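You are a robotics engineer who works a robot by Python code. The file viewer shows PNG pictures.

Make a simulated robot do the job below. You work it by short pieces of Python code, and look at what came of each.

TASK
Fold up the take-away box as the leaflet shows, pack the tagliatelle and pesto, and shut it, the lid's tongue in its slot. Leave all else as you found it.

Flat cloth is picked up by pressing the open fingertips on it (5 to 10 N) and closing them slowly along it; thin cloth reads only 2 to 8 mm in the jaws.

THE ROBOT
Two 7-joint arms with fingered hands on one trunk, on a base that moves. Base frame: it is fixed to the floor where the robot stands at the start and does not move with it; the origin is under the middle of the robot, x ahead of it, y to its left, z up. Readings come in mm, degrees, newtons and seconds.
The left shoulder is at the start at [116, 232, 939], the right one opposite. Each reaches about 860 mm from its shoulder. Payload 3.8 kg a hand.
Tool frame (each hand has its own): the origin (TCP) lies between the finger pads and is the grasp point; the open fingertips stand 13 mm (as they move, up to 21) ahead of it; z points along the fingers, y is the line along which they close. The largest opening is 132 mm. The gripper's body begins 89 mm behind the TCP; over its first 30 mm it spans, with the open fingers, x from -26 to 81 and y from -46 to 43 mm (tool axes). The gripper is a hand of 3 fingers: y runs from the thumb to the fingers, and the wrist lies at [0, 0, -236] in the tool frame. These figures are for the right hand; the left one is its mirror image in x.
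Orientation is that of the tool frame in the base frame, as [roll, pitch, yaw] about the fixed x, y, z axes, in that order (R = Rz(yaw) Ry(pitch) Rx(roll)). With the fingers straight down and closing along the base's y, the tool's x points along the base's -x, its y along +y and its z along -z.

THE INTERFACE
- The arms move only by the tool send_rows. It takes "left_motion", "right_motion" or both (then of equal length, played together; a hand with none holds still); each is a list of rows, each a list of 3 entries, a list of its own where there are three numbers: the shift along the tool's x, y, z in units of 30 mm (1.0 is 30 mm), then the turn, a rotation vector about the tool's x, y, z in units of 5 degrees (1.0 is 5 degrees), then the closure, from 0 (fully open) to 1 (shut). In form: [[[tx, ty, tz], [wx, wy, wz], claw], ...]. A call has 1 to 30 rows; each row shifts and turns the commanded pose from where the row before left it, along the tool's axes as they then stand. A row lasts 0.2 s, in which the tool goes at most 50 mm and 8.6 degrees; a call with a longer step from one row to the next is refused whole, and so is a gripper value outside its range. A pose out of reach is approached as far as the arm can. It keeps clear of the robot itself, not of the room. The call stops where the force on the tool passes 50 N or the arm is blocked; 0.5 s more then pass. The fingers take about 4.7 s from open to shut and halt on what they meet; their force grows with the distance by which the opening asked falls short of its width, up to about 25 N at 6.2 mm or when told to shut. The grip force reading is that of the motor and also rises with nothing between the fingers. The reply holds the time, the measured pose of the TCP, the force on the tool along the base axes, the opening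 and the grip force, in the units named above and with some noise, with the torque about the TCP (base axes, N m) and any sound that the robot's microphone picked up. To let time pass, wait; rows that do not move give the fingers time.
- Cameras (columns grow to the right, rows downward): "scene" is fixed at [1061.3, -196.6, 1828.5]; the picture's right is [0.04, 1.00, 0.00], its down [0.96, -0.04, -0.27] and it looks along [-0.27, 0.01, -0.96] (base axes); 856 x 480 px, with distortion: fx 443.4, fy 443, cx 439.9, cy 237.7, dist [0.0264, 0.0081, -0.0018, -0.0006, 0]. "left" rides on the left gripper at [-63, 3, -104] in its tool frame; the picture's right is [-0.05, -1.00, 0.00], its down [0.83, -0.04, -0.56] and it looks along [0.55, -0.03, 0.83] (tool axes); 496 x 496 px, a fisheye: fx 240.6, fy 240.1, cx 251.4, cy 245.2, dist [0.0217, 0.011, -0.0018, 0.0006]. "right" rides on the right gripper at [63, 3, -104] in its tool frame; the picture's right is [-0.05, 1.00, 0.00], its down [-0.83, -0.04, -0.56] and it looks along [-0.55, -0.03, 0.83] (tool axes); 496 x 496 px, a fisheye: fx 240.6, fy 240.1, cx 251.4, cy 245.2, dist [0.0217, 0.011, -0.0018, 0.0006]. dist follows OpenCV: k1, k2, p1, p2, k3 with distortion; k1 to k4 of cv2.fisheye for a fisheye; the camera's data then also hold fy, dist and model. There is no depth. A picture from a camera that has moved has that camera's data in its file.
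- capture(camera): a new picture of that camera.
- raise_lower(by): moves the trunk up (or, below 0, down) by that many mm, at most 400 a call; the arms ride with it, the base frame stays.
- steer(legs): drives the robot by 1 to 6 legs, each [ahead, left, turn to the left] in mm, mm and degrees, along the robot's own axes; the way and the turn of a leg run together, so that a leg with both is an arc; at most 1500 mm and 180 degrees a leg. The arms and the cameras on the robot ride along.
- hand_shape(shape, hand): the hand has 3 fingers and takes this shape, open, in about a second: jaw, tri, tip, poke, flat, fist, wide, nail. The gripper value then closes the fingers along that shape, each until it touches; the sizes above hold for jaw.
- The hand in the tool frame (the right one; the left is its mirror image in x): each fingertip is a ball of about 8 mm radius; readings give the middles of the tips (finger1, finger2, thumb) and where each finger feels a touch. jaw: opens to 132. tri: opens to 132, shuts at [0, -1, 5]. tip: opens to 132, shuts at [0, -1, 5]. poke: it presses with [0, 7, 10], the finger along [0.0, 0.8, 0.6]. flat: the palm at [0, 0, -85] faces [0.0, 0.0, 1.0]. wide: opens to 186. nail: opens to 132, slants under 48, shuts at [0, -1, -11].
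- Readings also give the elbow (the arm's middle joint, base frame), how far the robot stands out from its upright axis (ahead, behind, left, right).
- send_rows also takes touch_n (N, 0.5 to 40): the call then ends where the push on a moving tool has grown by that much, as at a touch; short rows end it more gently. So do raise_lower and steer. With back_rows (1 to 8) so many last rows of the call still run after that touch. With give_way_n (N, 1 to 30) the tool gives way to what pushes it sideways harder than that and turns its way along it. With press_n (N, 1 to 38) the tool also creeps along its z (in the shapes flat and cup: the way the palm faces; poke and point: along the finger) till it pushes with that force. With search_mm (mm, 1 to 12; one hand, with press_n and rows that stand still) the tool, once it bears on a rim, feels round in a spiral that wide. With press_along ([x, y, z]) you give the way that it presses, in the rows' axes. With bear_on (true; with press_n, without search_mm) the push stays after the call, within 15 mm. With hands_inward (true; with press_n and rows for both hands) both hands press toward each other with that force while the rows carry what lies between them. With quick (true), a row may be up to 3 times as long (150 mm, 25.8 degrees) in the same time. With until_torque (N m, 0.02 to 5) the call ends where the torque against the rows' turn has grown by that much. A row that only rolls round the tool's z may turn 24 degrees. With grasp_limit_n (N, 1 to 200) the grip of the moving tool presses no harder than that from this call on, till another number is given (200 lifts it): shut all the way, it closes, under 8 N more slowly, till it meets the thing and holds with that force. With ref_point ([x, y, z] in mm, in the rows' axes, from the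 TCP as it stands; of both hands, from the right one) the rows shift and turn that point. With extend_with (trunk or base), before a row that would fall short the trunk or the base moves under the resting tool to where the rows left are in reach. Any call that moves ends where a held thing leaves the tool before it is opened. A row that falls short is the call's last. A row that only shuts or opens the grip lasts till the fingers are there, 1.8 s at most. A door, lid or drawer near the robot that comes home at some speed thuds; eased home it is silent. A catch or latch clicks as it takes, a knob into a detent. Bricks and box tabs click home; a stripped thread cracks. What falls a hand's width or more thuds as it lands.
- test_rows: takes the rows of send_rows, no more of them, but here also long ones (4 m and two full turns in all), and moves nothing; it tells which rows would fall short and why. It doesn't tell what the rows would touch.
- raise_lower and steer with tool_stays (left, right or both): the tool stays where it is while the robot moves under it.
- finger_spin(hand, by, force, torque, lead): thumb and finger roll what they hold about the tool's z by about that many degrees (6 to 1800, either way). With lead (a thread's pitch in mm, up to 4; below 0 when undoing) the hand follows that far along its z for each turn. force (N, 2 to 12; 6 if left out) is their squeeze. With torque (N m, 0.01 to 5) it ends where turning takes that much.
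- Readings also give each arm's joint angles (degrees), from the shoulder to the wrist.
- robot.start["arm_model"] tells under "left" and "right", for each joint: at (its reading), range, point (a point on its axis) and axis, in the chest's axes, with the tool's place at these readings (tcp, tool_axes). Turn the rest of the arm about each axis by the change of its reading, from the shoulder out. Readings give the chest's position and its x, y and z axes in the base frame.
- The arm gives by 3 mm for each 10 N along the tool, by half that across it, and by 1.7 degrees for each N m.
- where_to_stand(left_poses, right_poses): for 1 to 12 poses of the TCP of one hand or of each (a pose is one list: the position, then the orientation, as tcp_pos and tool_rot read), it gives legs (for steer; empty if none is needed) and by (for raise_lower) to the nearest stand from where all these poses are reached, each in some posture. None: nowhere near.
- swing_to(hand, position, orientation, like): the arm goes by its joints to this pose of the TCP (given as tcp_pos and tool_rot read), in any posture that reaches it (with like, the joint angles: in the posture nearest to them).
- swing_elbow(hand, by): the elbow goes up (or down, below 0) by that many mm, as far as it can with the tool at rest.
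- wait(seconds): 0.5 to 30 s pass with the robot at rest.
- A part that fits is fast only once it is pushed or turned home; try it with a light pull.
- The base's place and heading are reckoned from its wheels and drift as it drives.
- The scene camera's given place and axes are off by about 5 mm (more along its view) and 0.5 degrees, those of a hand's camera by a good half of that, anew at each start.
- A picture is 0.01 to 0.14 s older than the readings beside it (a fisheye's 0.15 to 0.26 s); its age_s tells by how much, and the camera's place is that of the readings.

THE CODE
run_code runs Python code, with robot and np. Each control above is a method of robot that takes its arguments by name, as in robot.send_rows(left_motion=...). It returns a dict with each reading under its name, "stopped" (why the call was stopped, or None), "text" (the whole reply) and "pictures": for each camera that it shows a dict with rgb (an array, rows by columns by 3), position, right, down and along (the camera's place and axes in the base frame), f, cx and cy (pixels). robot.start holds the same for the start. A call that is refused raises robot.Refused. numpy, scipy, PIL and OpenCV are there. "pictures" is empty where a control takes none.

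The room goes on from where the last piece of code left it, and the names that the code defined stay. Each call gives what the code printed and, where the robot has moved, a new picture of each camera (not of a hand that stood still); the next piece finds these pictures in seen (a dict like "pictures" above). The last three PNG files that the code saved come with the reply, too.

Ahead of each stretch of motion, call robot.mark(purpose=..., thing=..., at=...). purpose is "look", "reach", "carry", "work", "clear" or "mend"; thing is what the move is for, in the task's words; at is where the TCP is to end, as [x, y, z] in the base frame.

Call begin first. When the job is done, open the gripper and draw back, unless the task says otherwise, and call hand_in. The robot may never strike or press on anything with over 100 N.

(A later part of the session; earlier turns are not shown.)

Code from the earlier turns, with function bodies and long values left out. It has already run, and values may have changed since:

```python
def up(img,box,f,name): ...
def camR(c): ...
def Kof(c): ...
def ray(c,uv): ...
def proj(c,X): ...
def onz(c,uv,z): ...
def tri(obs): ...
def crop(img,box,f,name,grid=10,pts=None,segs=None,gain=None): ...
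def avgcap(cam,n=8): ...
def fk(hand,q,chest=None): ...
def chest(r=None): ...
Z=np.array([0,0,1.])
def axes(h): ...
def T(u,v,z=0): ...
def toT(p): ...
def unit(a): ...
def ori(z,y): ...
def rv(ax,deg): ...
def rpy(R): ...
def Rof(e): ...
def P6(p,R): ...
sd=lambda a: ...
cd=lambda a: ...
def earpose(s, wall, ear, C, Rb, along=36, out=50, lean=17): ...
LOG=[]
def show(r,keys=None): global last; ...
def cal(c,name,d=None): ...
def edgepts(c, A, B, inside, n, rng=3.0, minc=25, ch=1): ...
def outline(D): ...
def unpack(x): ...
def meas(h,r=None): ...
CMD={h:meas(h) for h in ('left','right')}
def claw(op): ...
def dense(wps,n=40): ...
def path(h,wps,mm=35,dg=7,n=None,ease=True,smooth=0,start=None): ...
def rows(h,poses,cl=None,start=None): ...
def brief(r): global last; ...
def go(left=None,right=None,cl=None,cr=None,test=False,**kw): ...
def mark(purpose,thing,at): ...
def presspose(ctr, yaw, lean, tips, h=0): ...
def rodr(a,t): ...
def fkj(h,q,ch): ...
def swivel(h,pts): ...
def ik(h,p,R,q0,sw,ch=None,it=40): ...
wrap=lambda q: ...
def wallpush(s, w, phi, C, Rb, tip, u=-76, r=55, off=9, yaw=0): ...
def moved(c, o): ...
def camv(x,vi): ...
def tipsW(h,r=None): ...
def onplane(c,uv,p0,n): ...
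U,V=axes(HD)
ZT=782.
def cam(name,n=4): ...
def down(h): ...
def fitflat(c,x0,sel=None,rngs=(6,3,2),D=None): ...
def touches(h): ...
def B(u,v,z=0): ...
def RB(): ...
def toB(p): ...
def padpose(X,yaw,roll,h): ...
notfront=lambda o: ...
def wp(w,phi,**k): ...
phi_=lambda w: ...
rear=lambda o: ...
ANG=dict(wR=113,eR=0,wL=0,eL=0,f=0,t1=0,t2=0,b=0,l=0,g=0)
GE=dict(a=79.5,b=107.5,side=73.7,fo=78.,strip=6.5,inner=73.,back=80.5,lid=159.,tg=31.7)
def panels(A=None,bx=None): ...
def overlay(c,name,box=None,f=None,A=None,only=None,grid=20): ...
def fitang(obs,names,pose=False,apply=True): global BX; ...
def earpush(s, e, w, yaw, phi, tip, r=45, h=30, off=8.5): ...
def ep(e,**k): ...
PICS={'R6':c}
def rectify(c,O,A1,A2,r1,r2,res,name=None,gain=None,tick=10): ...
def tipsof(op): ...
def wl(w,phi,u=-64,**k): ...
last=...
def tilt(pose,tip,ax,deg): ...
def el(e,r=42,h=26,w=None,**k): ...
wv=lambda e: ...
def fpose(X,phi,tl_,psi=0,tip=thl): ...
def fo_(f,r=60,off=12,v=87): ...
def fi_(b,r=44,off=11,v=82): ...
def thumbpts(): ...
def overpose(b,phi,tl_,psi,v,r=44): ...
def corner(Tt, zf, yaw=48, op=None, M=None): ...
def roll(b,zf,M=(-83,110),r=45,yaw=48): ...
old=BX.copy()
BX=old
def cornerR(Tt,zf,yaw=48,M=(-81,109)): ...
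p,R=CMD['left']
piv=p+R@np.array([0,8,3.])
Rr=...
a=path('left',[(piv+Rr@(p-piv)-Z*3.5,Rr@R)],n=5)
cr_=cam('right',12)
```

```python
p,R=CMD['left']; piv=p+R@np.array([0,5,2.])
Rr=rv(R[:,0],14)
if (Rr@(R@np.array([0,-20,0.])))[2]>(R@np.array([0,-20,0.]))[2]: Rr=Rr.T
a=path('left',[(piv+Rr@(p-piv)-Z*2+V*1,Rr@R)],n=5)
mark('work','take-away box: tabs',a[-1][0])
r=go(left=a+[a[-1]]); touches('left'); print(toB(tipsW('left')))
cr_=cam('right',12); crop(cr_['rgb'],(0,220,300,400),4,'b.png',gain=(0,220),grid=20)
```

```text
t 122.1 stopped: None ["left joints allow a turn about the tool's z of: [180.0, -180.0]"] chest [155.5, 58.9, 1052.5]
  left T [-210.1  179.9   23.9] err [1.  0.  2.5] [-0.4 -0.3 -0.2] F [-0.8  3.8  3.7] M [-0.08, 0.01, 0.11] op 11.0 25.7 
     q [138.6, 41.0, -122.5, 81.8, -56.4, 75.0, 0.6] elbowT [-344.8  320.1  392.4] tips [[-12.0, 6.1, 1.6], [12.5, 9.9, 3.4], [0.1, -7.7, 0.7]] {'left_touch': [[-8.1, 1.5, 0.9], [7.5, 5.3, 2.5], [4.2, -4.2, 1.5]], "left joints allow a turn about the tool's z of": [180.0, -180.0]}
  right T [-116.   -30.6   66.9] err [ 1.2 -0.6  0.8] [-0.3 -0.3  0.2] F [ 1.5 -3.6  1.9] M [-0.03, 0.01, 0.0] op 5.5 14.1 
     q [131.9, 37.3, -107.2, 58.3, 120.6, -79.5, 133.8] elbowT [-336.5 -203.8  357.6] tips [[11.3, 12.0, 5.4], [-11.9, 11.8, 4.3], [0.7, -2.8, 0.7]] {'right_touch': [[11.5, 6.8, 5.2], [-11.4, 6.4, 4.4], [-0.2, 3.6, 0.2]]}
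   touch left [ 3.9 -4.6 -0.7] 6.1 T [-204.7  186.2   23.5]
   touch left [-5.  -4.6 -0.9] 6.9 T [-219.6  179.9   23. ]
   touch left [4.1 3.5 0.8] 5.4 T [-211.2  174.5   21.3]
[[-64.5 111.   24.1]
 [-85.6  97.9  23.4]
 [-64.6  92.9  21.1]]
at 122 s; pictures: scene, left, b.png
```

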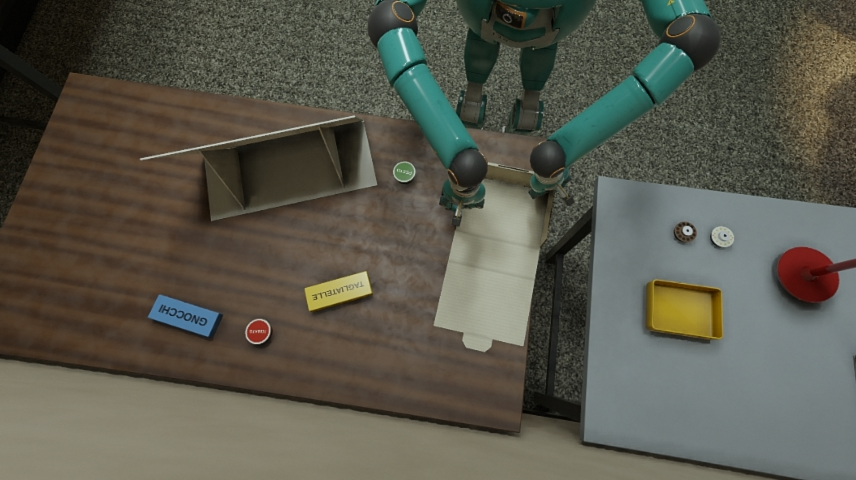

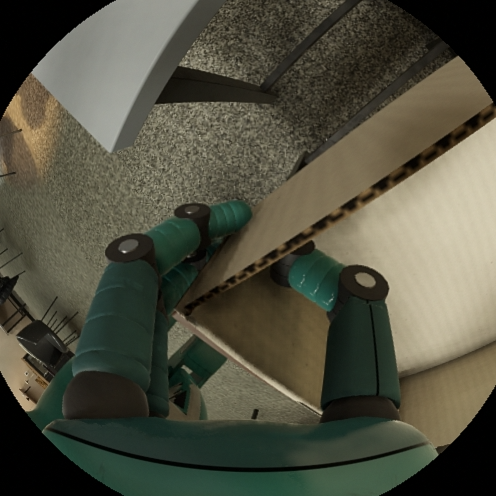

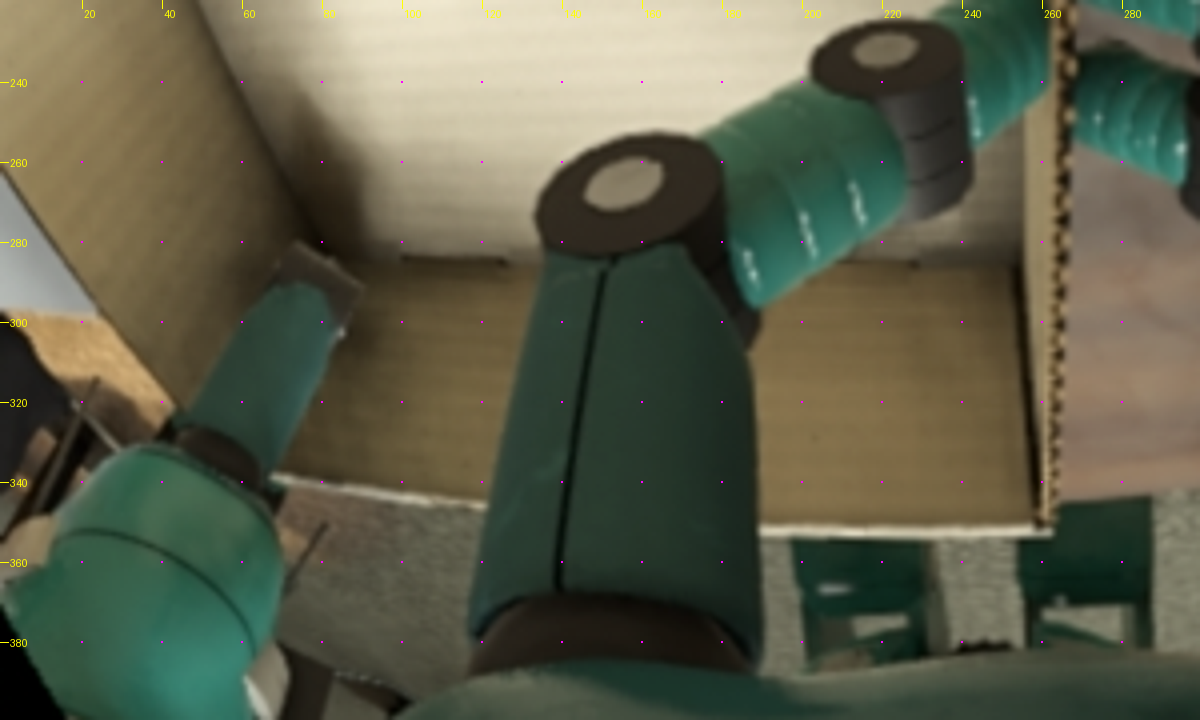

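```python
cs=cam('scene'); f=fitflat(cs,BX,rear); print(f); BX=f[0]
p,R=CMD['right']
Rh=RB()@rv(Z,-176)@ori([0,0,-1],[0,1,0])
tgt=(B(-74,-76,104),Rh)
a=[(p,R)]*2+path('right',[(p+Z*25,R),(B(10,-100,106),R),tgt],mm=28,smooth=1)
go(right=a+[(tgt[0]-Z*25,Rh)],test=True)
mark('reach','take-away box: top of the front wall',tgt[0])
r=go(right=a,cr=claw(26)); touches('left')
cs=cam('scene'); f=fitflat(cs,BX,rear); print(f); BX=f[0]; print(toB(tipsW('right')))
ANG.update(t1=75,t2=105,wL=91,wR=90,eL=90,eR=90)
cr_=cam('right',8); overlay(cr_,'a.png',(0,100,400,380),only=['f','in','wR']); crop(cr_['rgb'],(0,100,400,380),3,'b.png',grid=20)
```

```text
(array([-144.9,   73. ,   -4.2]), 66, 0.09)
10 every row is in reach
right fingertips at the last pose, as now bent (base frame): [[619.0, -93.0, 855.0], [595.0, -88.0, 855.0], [610.0, -76.0, 859.0]]
t 125.6 stopped: None ["right joints allow a turn about the tool's z of: [40.0, -330.0]"] chest [154.5, 60.5, 1052.6]
  left T [-209.2  178.6   24.1] err [ 1.9 -1.3  2.7] [-0.5 -0.1 -0.4] F [-0.   2.2  4.5] M [-0.11, -0.03, 0.1] op 10.6 25.2 
     q [138.7, 41.0, -122.4, 81.8, -56.4, 74.9, 0.5] elbowT [-346.   319.5  392.7] tips [[-12.0, 6.1, 1.6], [11.3, 8.5, 3.1], [0.1, -7.7, 0.7]] {'left_touch': [[-8.3, 2.3, 0.7], [8.1, 5.9, 1.9], [3.3, -4.4, 2.2]]}
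  right T [-225.3    0.6  104.3] err [-0.9 -2.1  0.3] [-0.2  0.  -0.1] F [ 1.1 -0.5  0. ] M [0.02, 0.0, 0.0] op 26.5 0.0 
     q [142.8, 47.4, -107.2, 93.4, 117.4, -71.3, 155.9] elbowT [-370.3 -247.8  423.5] tips [[11.7, 20.9, 4.5], [-11.9, 21.4, 5.2], [0.0, -22.9, 3.3]] {"right joints allow a turn about the tool's z of": [40.0, -330.0]}
   touch left [ 3.7 -3.8 -0.9] 5.4 T [-204.1  185.6   24. ]
   touch left [-3.2 -2.6 -1.2] 4.3 T [-219.4  178.5   24. ]
   touch left [3.2 3.3 1.5] 4.8 T [-209.6  173.7   20.8]
(array([-147.4,   69.8,   -5.9]), 66, 0.07)
[[-56.7 -96.5  99.9]
 [-80.1 -99.3  99.2]
 [-72.6 -54.  100.9]]
at 126 s; pictures: scene, right, a.png, b.png
```

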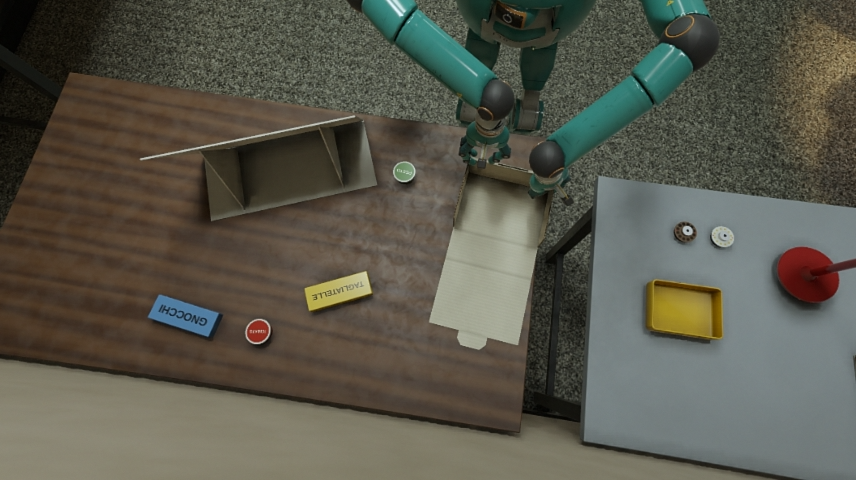

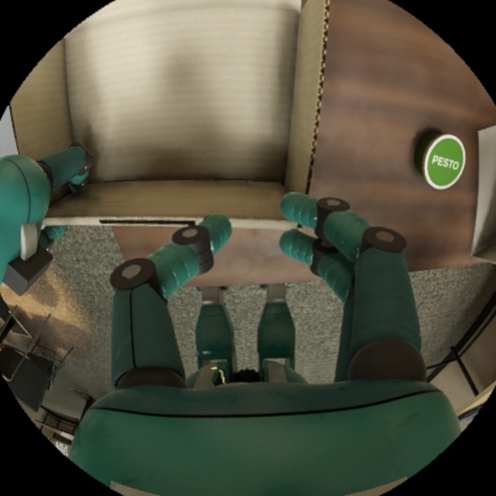

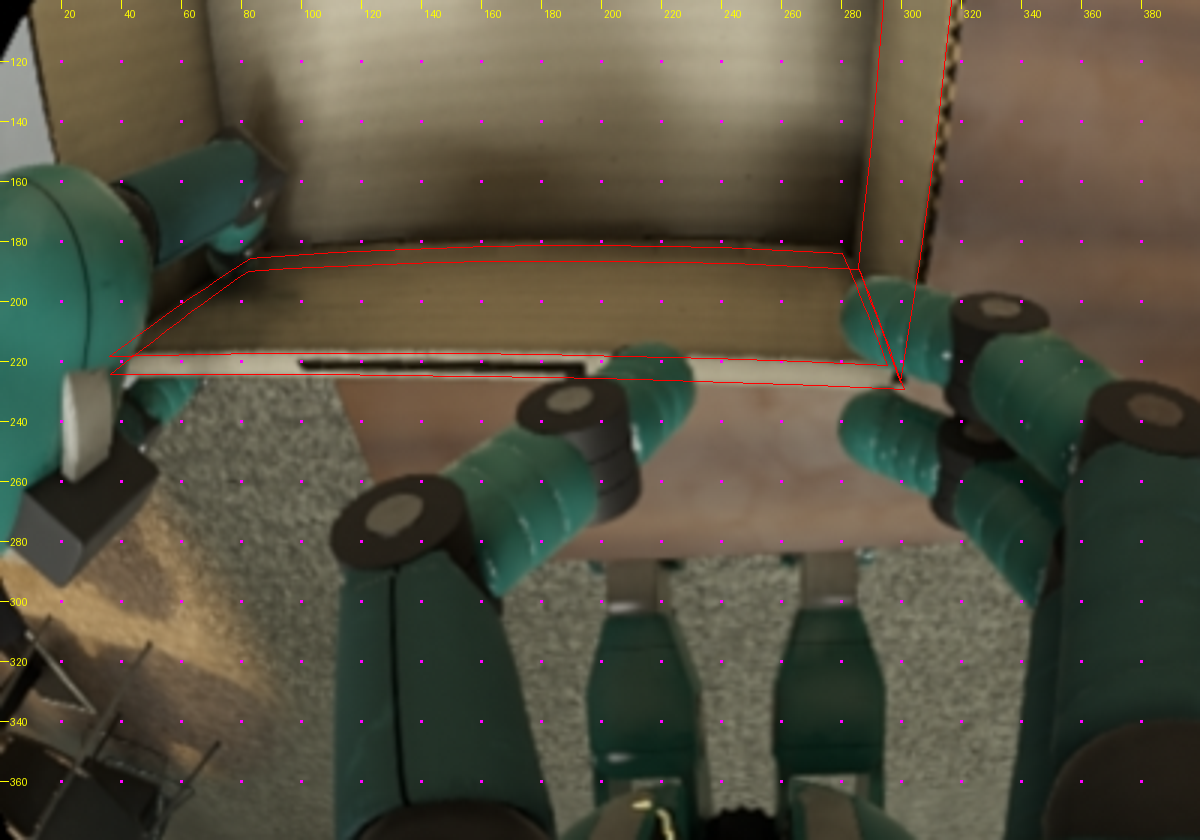

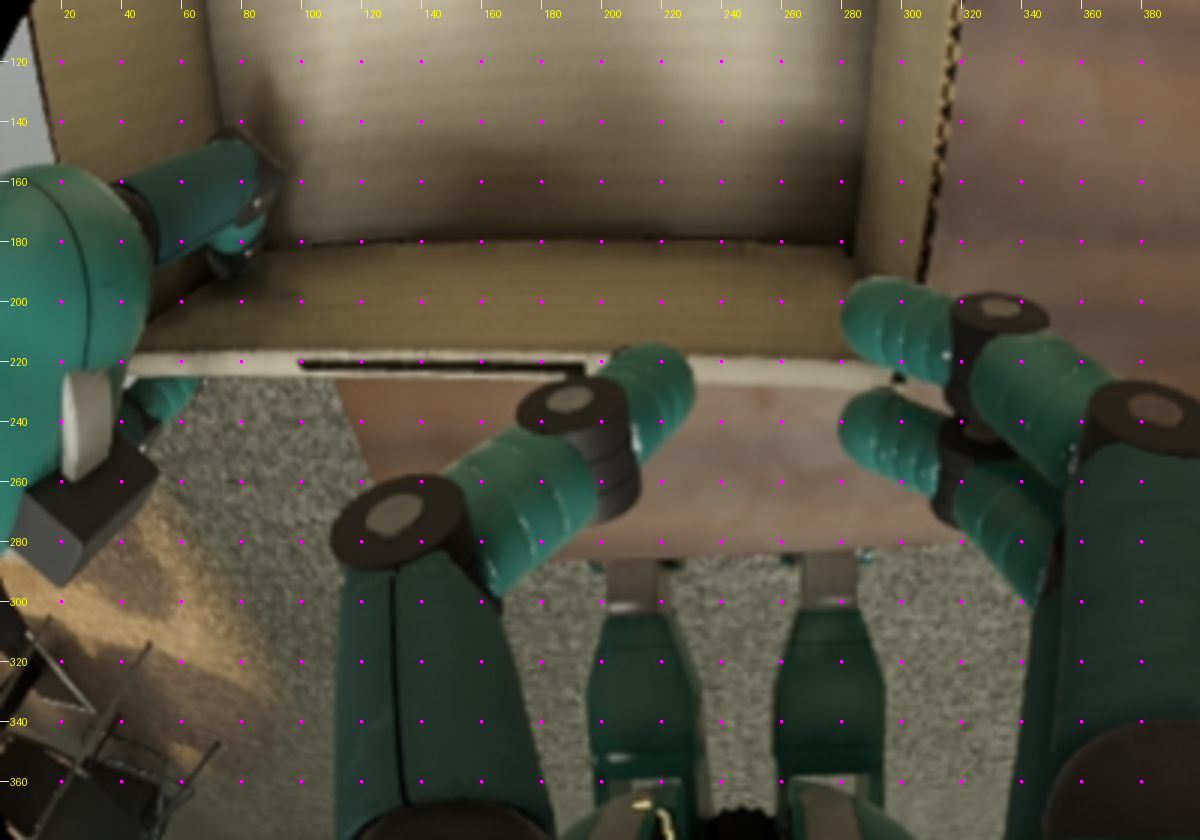

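```python
CMD['right']=meas('right')
Rh=RB()@rv([1,0,0],-5)@rv(Z,-179)@ori([0,0,-1],[0,1,0]); tr=np.array(last['right_fingertips'])
print((tr@Rh.T)[:,2])
pz=lambda z:(B(-74.5,-52,z)-Rh@tr[2],Rh)
mark('work','take-away box: tabs',pz(88)[0])
r=go(right=[pz(98),pz(94),pz(91),pz(88),pz(85)]+[pz(85)]*3,press_n=22,press_along=[float(x) for x in Rh.T@-Z]); touches('right'); touches('left')
cr_=cam('right',12); crop(cr_['rgb'],(0,100,400,380),3,'b.png',grid=20,gain=(0,190))
```

```text
[-2.7 -3.3 -5.3]
t 127.7 stopped: None ["right joints allow a turn about the tool's z of: [30.0, -340.0]"] chest [153.6, 60.3, 1052.4]
  left T [-209.5  178.5   24.3] err [ 1.6 -1.4  2.9] [-0.5 -0.3 -0.4] F [1.8 0.3 2. ] M [-0.1, -0.05, 0.07] op 10.0 25.0 
     q [138.6, 41.0, -122.4, 81.7, -56.5, 74.8, 0.5] elbowT [-346.9  317.6  392.5] tips [[-12.1, 5.3, 1.6], [11.3, 8.5, 3.1], [0.5, -9.7, 1.6]] {'left_mean force': [2.19, -0.19, 3.36], 'left_touch': [[-8.1, 0.9, 1.0], [7.5, 6.0, 2.1], [3.7, -5.1, 3.5]]}
  right T [-228.8    9.3   92.6] err [0. 0. 0.] [0. 0. 0.] F [-1.6 -2.1 26.2] M [0.52, -0.05, 0.01] op 24.7 0.0 
     q [142.7, 43.7, -108.3, 91.8, 116.6, -72.5, 162.1] elbowT [-362.  -230.   420.6] tips [[11.7, 20.9, 4.5], [-11.9, 21.4, 5.2], [-0.6, -19.1, 3.4]] {'right_mean force': [-1.05, 1.01, 25.84], 'right_touch': [None, None, [-0.3, -20.4, 13.7]], "right joints allow a turn about the tool's z of": [30.0, -340.0]}
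   touch right [ 0.3 -1.3 10.3] 10.4 T [-227.3   28.8   77.7]
   touch left [ 4.  -4.4 -0.6] 6.0 T [-203.8  184.4   23.6]
   touch left [-3.8 -2.5 -1. ] 4.7 T [-219.3  178.9   24. ]
   touch left [3.2 4.6 1.9] 5.9 T [-210.   173.2   19.5]
at 128 s; pictures: scene, right, b.png
```

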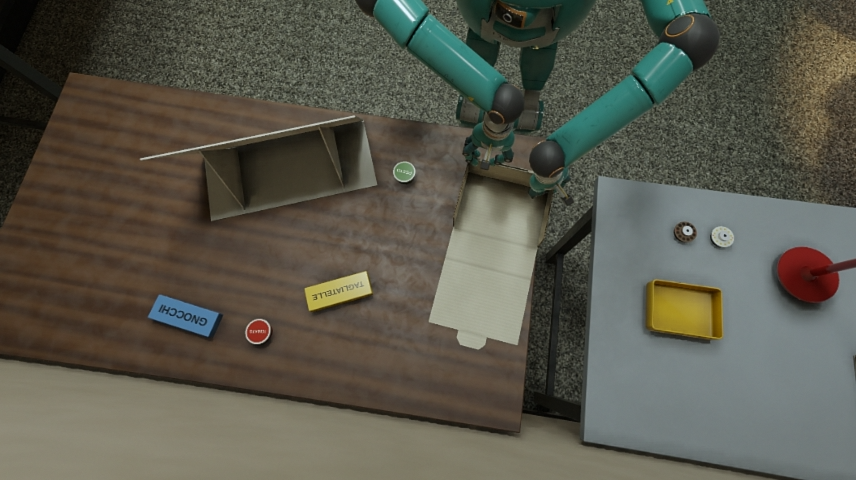

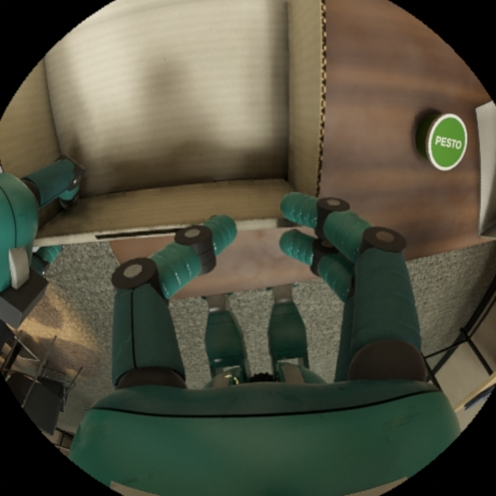

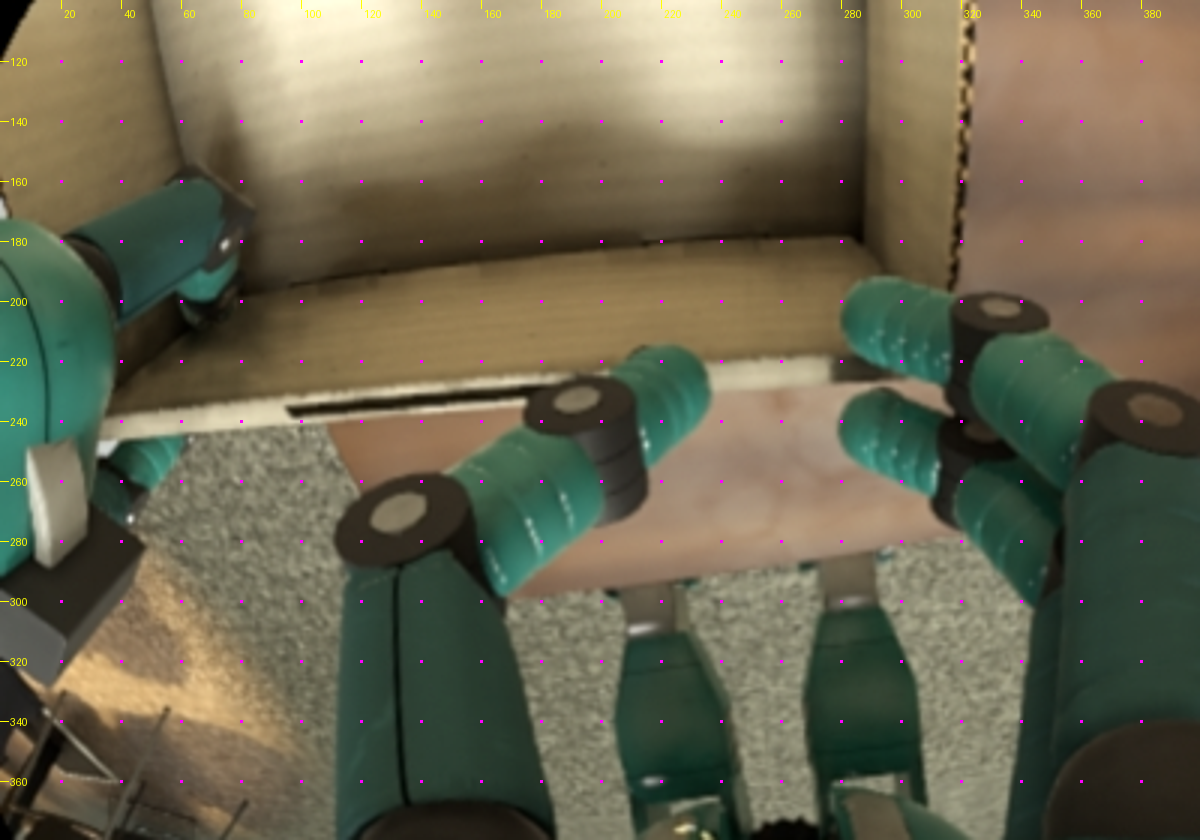

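```python
print([(l['time'],[x for x in l['text'].split('\n') if 'click' in x.lower() or 'sound' in x.lower() or 'heard' in x.lower()]) for l in LOG if any(w in l['text'].lower() for w in('click','sound','heard'))])
print(set(k for l in LOG for k in l))
print(toB(meas('right')[0]+meas('right')[1]@last['right_touch'][2]))
cr_=cam('right',30); crop(cr_['rgb'],(70,160,300,250),6,'b.png',grid=20,gain=(20,150))
_=rectify(cr_,B(-71.5,0,0),-RB()[:,1],-Z,(-115,115),(-90,12),.17,'a.png',gain=(20,170))
```

```text
[]
{'chest position', 'left_gripper_force', 'right_shape', 'left_fingertips', 'left_elbow', 'right_opening', 'left_moment', 'left_mean force', 'right_touch', 'right_fingertips', 'right_tool_rot', 'right_tcp_pos', 'text', 'left_tcp_pos', 'robot x, y, heading', 'trunk travel left (down, up)', 'right_still pressing with', 'right_joint angles', 'time', 'right_moment', "left joints allow a turn about the tool's z of", "right joints allow a turn about the tool's z of", 'stopped in row 11 (right hand)', 'left_opening', 'stopped', 'stands out', 'left_joint angles', 'left_shape', 'right_force', 'left_tool_rot', 'chest axes', 'left_force', 'left_touch', 'left_still pressing with', 'right_mean force', 'right_gripper_force', 'right_elbow', 'stopped in row 9 (left hand)', 'stopped in row 3 (left hand)'}
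[-75.3 -49.   77.7]
at 128 s; pictures: b.png, a.png
```

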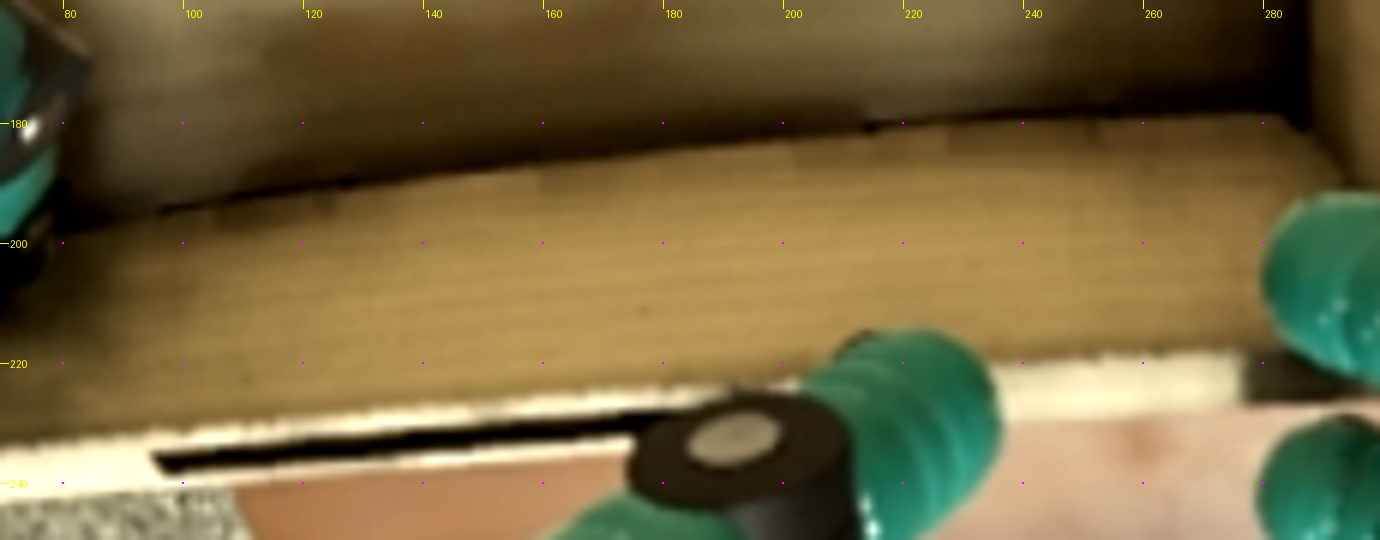

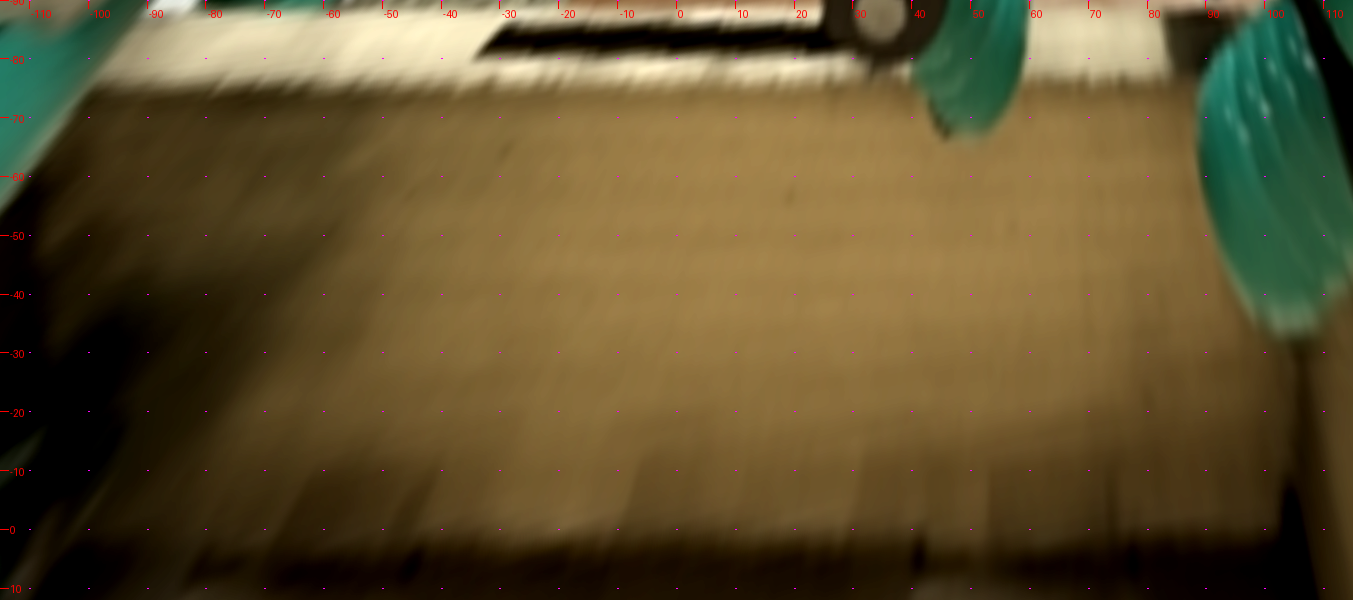

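```python
p,R=CMD['right']; piv=B(-75.3,-49,78); Rr=rv(RB()[:,1],9)
Rp=path('right',[(piv+Rr@(p-piv)+RB()[:,0]*1.5,Rr@R)],n=4)
Rp+= [Rp[-1]]*2
mark('work','take-away box: tabs',Rp[-1][0])
r=go([CMD['left']]*6,Rp,grasp_limit_n=9); touches('right'); touches('left')
cr_=cam('right',20); crop(cr_['rgb'],(70,150,300,250),6,'b.png',grid=20,gain=(20,150))
```

```text
t 129.3 stopped: None ["left joints allow a turn about the tool's z of: [180.0, -180.0]", "right joints allow a turn about the tool's z of: [40.0, -330.0]"] chest [153.4, 60.2, 1052.4]
  left T [-209.8  178.8   24.6] err [ 1.3 -1.1  3.2] [-0.3 -0.4 -0.4] F [2.1 0.7 1.9] M [-0.09, -0.04, 0.03] op 11.0 9.2 
     q [138.6, 41.0, -122.4, 81.7, -56.5, 74.9, 0.4] elbowT [-346.8  316.8  391.9] tips [[-12.1, 6.1, 1.5], [11.3, 8.5, 3.1], [0.5, -10.2, 2.7]] {'left_mean force': [2.27, 0.35, 2.87], 'left_touch': [[-6.6, 2.4, 1.3], [7.7, 5.2, 2.4], [4.6, -6.6, 2.7]], "left joints allow a turn about the tool's z of": [180.0, -180.0]}
  right T [-226.2    6.9   91.3] err [-1.1 -2.1 -1. ] [-0.4  0.4  0.3] F [-5.  -3.5 24.6] M [0.52, 0.02, 0.09] op 27.5 0.1 
     q [138.4, 41.4, -105.7, 81.2, 123.9, -80.3, 153.0] elbowT [-350.9 -220.8  398.6] tips [[11.7, 20.9, 4.5], [-11.9, 21.4, 5.2], [-0.2, -20.9, 2.6]] {'right_mean force': [-5.44, -2.57, 26.3], 'right_touch': [None, None, [-2.1, -21.8, 13.3]], "right joints allow a turn about the tool's z of": [40.0, -330.0]}
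   touch right [-1.9 -0.9 10.7] 10.9 T [-228.8   28.1   77.1]
   touch left [ 5.5 -3.7 -0.2] 6.6 T [-206.2  184.9   24. ]
   touch left [-3.6 -3.3 -0.7] 4.9 T [-219.3  178.5   23.8]
   touch left [4.1 3.6 0. ] 5.5 T [-210.   171.6   20.1]
at 129 s; pictures: scene, right, b.png
```

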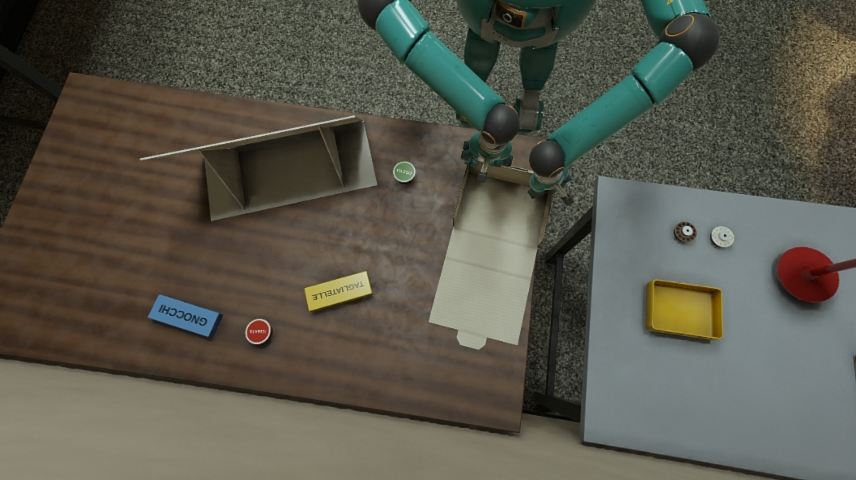

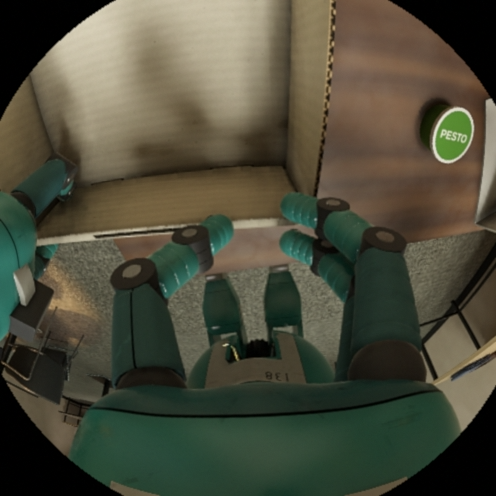

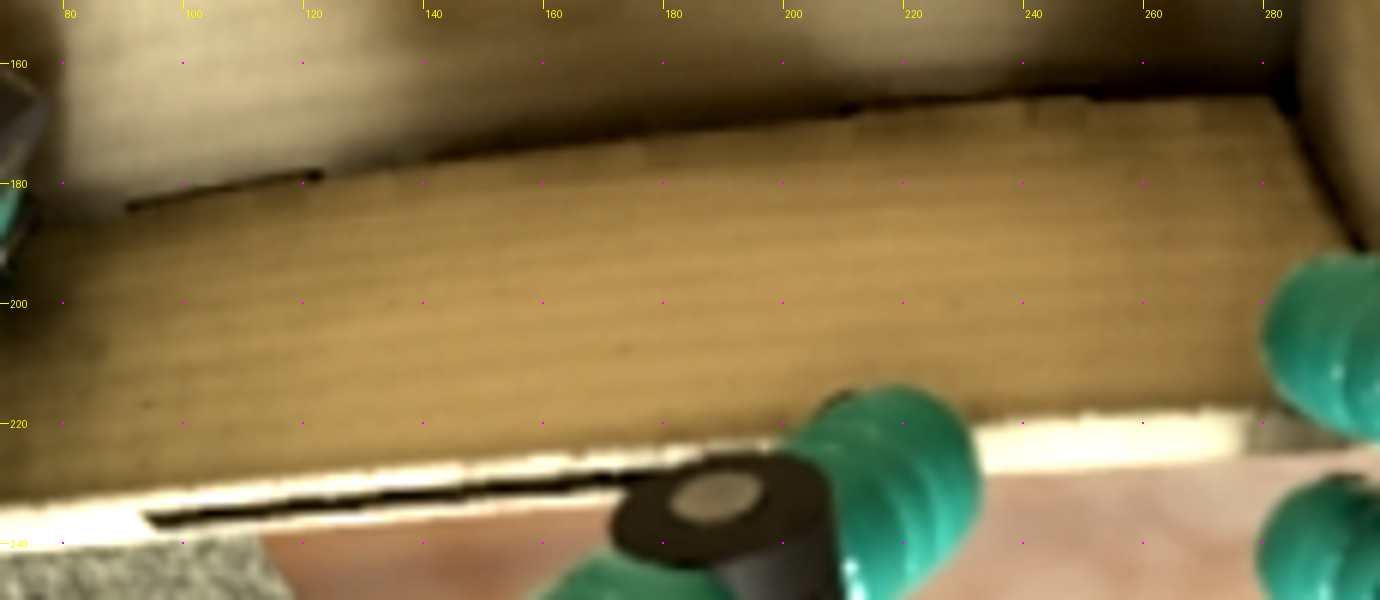

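```python
PICS['R10']=cr_
mark('work','take-away box: tabs',CMD['right'][0])
r=go(left=[CMD['left']]*2,cl=claw(19)); touches('right'); touches('left')
CMD['right']=meas('right'); p,R=CMD['right']
r=go(right=[(p-RB()[:,0]*1.2,R)]*5,press_n=35,press_along=down('right')); touches('right'); touches('left')
cr_=cam('right',20); crop(cr_['rgb'],(70,150,300,250),6,'b.png',grid=20,gain=(20,150)); PICS['R11']=cr_
cl_=cam('left',12); crop(cl_['rgb'],(140,240,420,420),5,'a.png',grid=20,gain=(10,170))
```

```text
t 130.5 stopped: None ["left joints allow a turn about the tool's z of: [180.0, -180.0]"] chest [153.4, 60.2, 1052.4]
  left T [-210.1  179.4   23.8] err [ 1.  -0.5  2.4] [-0.2 -0.2 -0.5] F [2.1 0.3 0.9] M [-0.04, 0.0, 0.02] op 18.1 0.0 
     q [138.5, 40.9, -122.5, 81.7, -56.5, 75.0, 0.3] elbowT [-344.5  318.5  390.6] tips [[-12.0, 10.1, 2.1], [12.2, 13.0, 4.7], [-0.8, -14.3, 1.9]] {'left_mean force': [2.28, 0.16, 1.83], 'left_touch': [None, None, [5.9, -9.7, 4.7]], "left joints allow a turn about the tool's z of": [180.0, -180.0]}
  right T [-226.1    7.1   91.6] err [-1.1 -1.8 -0.7] [-0.2  0.5  0.2] F [-4.1 -2.2 25.5] M [0.51, 0.02, 0.14] op 26.7 0.0 
     q [138.4, 41.4, -105.7, 81.1, 123.9, -80.4, 152.9] elbowT [-350.9 -220.8  398.6] tips [[11.7, 20.9, 4.5], [-11.9, 21.4, 5.2], [-0.5, -20.2, 3.1]] {'right_mean force': [-5.59, -2.39, 26.06], 'right_touch': [None, None, [-1.7, -21.7, 13.7]]}
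   touch right [-1.2 -1.5 10.6] 10.8 T [-228.5   28.2   77.1]
   touch left [6.7 4.6 2.8] 8.6 T [-209.9  169.5   16.5]
t 131.7 stopped: None ["right joints allow a turn about the tool's z of: [40.0, -330.0]"] chest [153.3, 60.3, 1052.4]
  left T [-210.3  179.3   23.5] err [ 0.8 -0.6  2.1] [-0.2 -0.2 -0.5] F [ 2.  -0.6  0.1] M [0.02, 0.0, -0.03] op 18.2 0.1 
     q [138.5, 40.8, -122.5, 81.7, -56.5, 74.9, 0.4] elbowT [-344.5  318.5  390.6] tips [[-12.0, 10.1, 2.1], [12.2, 13.0, 4.7], [0.3, -14.9, 1.9]] {'left_mean force': [1.47, -0.12, 0.47], 'left_touch': [None, None, [6.3, -10.8, 3.7]]}
  right T [-226.1    8.1   91.9] err [0. 0. 0.] [0. 0. 0.] F [-2.3 -3.  35.1] M [0.68, -0.03, 0.01] op 25.9 0.0 
     q [138.3, 41.7, -105.5, 81.6, 123.7, -79.8, 153.3] elbowT [-352.4 -217.6  399.3] tips [[11.7, 20.9, 4.5], [-11.9, 21.4, 5.2], [-0.5, -20.2, 3.1]] {'right_mean force': [-3.2, -2.66, 33.69], 'right_touch': [None, None, [-1.7, -20.8, 12.7]], "right joints allow a turn about the tool's z of": [40.0, -330.0]}
   touch right [-1.2 -0.6  9.6] 9.7 T [-228.3   28.4   78.5]
   touch left [6.  4.1 1.8] 7.5 T [-209.6  168.1   16.9]
at 132 s; pictures: scene, left, b.png, a.png
```

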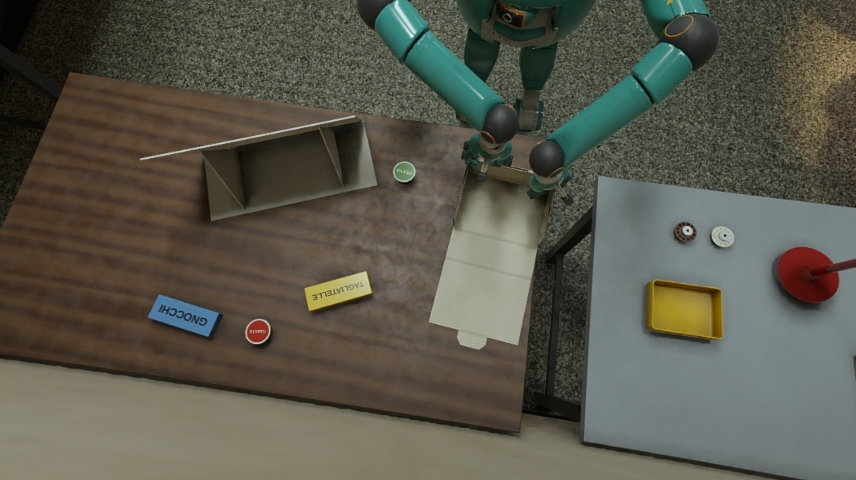

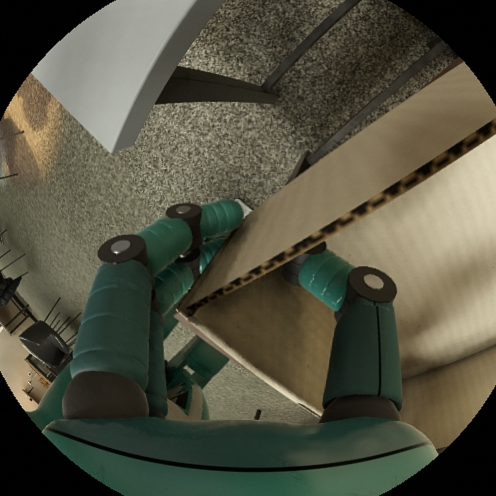

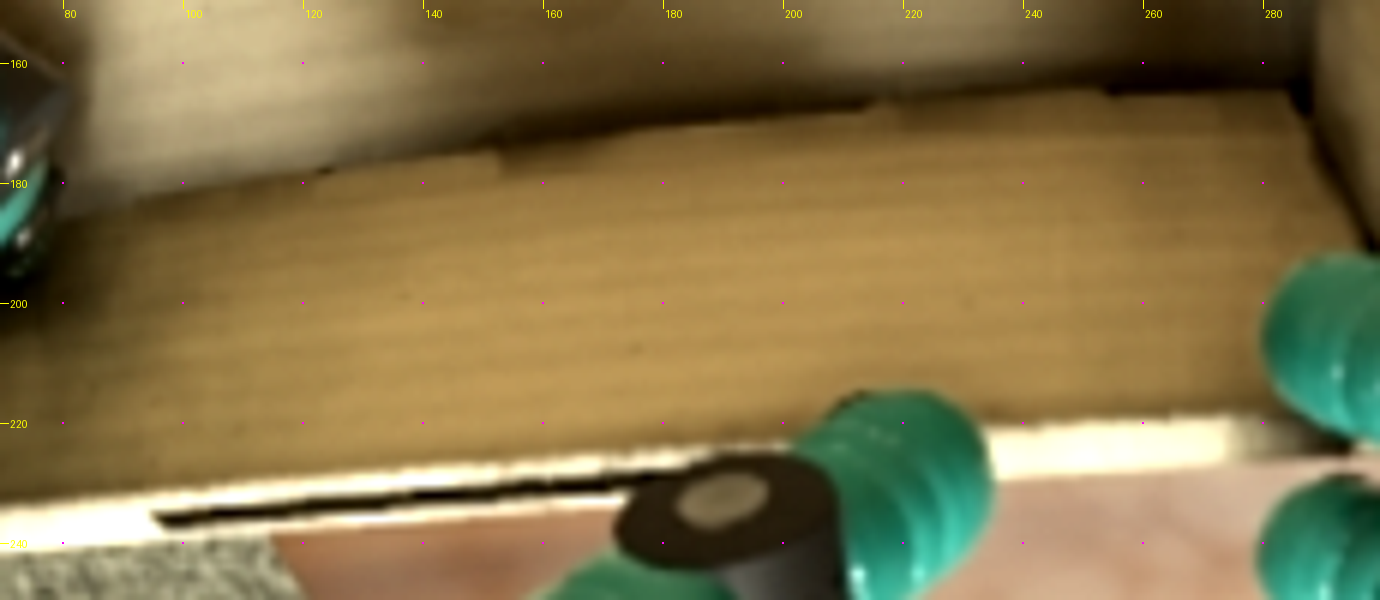

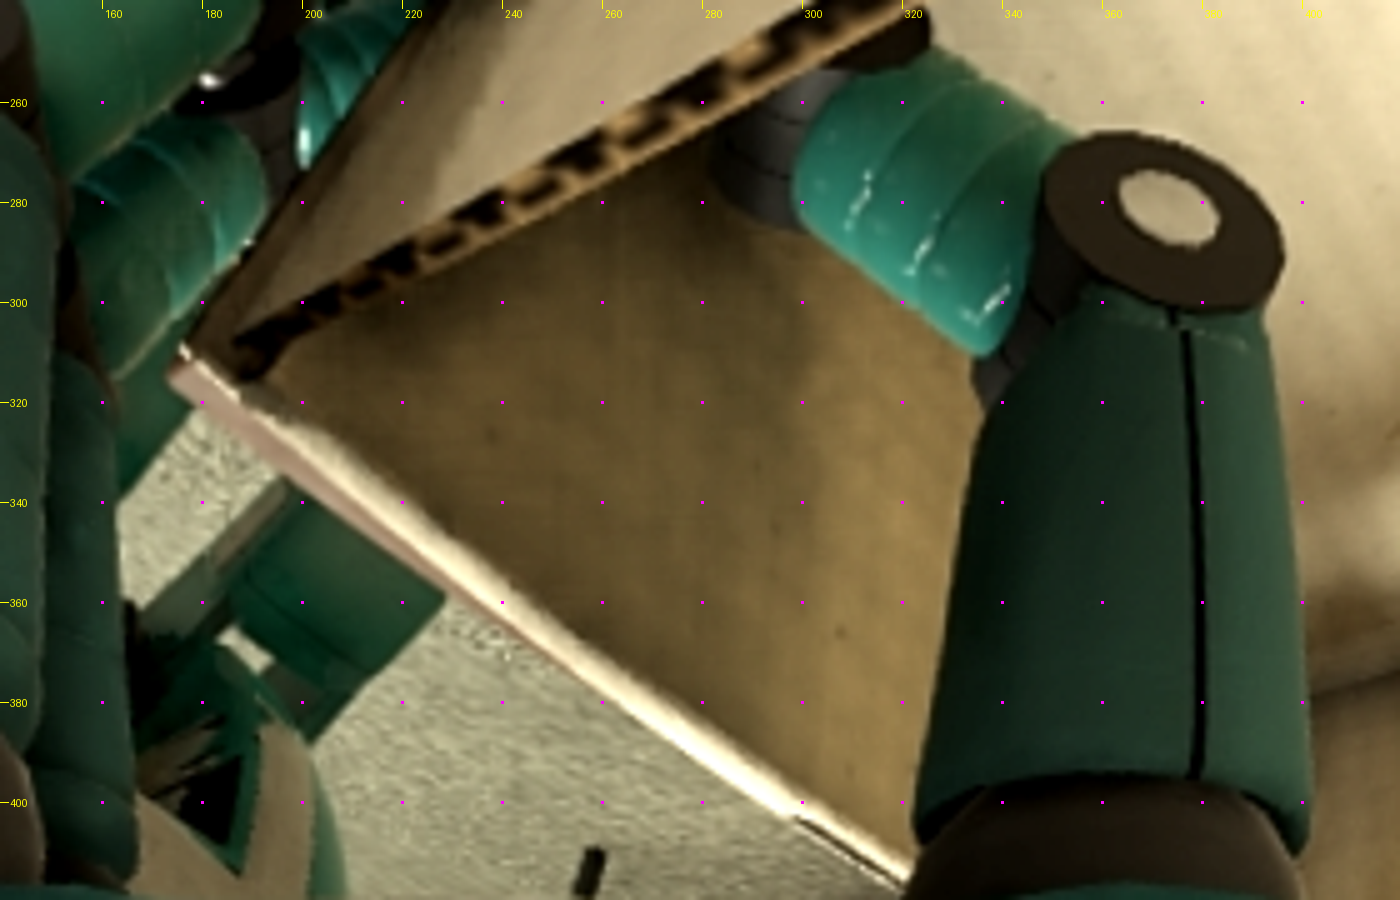

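```python
import inspect
cs=cam('scene',4); cl_=cam('left',4); cr_=cam('right',4)
print(cs.keys())
```

```text
dict_keys(['position', 'right', 'down', 'along', 'f', 'cx', 'cy', 'fy', 'dist', 'model', 'age_s', 'rgb'])
at 132 s; pictures: none, as the robot has not moved
```

```python
crop(cs['rgb'],(300,150,700,450),3,'s.png',grid=0)
crop(cl_['rgb'],(0,0,496,496),2,'l.png',grid=0)
crop(cr_['rgb'],(0,0,496,496),2,'r.png',grid=0)
print(last['text']); print(ANG, GE, BX)
```

```text
time: 131.7
left_tcp_pos: [657.5, 90.7, 805.5]
left_tool_rot: [163.4, 0.0, -153.5]
left_force: [1.8, -1.0, 0.1]
left_mean force: [1.47, -0.12, 0.47]
left_moment: [0.02, 0.0, -0.03]
left_opening: 18.2
left_gripper_force: 0.1
left_shape: jaw
left_fingertips: [[-12.0, 10.1, 2.1], [12.2, 13.0, 4.7], [0.3, -14.9, 1.9]]
left_touch: [-, -, [6.3, -10.8, 3.7]]
left_joint angles: [138.5, 40.8, -122.5, 81.7, -56.5, 74.9, 0.4]
left_elbow: [552.7, 253.2, 1172.6]
right_tcp_pos: [608.9, -74.2, 873.9]
right_tool_rot: [176.9, 8.8, -15.8]
right_force: [-2.8, -2.5, 35.1]
right_mean force: [-3.2, -2.66, 33.69]
right_moment: [0.68, -0.03, 0.01]
right_opening: 25.9
right_gripper_force: 0.0
right_shape: jaw
right_fingertips: [[11.7, 20.9, 4.5], [-11.9, 21.4, 5.2], [-0.5, -20.2, 3.1]]
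right_touch: [-, -, [-1.7, -20.8, 12.7]]
right_joint angles: [138.3, 41.7, -105.5, 81.6, 123.7, -79.8, 153.3]
right_elbow: [441.4, -271.3, 1181.3]
right joints allow a turn about the tool's z of: [40.0, -330.0]
trunk travel left (down, up): [-353.0, 128.0]
robot x, y, heading: [110.2, 72.2, -11.5]
stands out: [629.0, 280.0, 345.0, 344.0]
chest position: [153.3, 60.3, 1052.4]
chest axes: [[0.8597, -0.1755, -0.4798], [0.2002, 0.9798, 0.0002], [0.47, -0.0962, 0.8774]]
{'wR': 90, 'eR': 90, 'wL': 91, 'eL': 90, 'f': 90, 't1': 75, 't2': 105, 'b': 0, 'l': 0, 'g': 0} {'a': 79.5, 'b': 107.5, 'side': 73.7, 'fo': 76.0, 'strip': 7.0, 'inner': 73.0, 'back': 80.5, 'lid': 159.0, 'tg': 31.7} [-147.4   69.8   -5.9]
at 132 s; pictures: s.png, l.png, r.png
```

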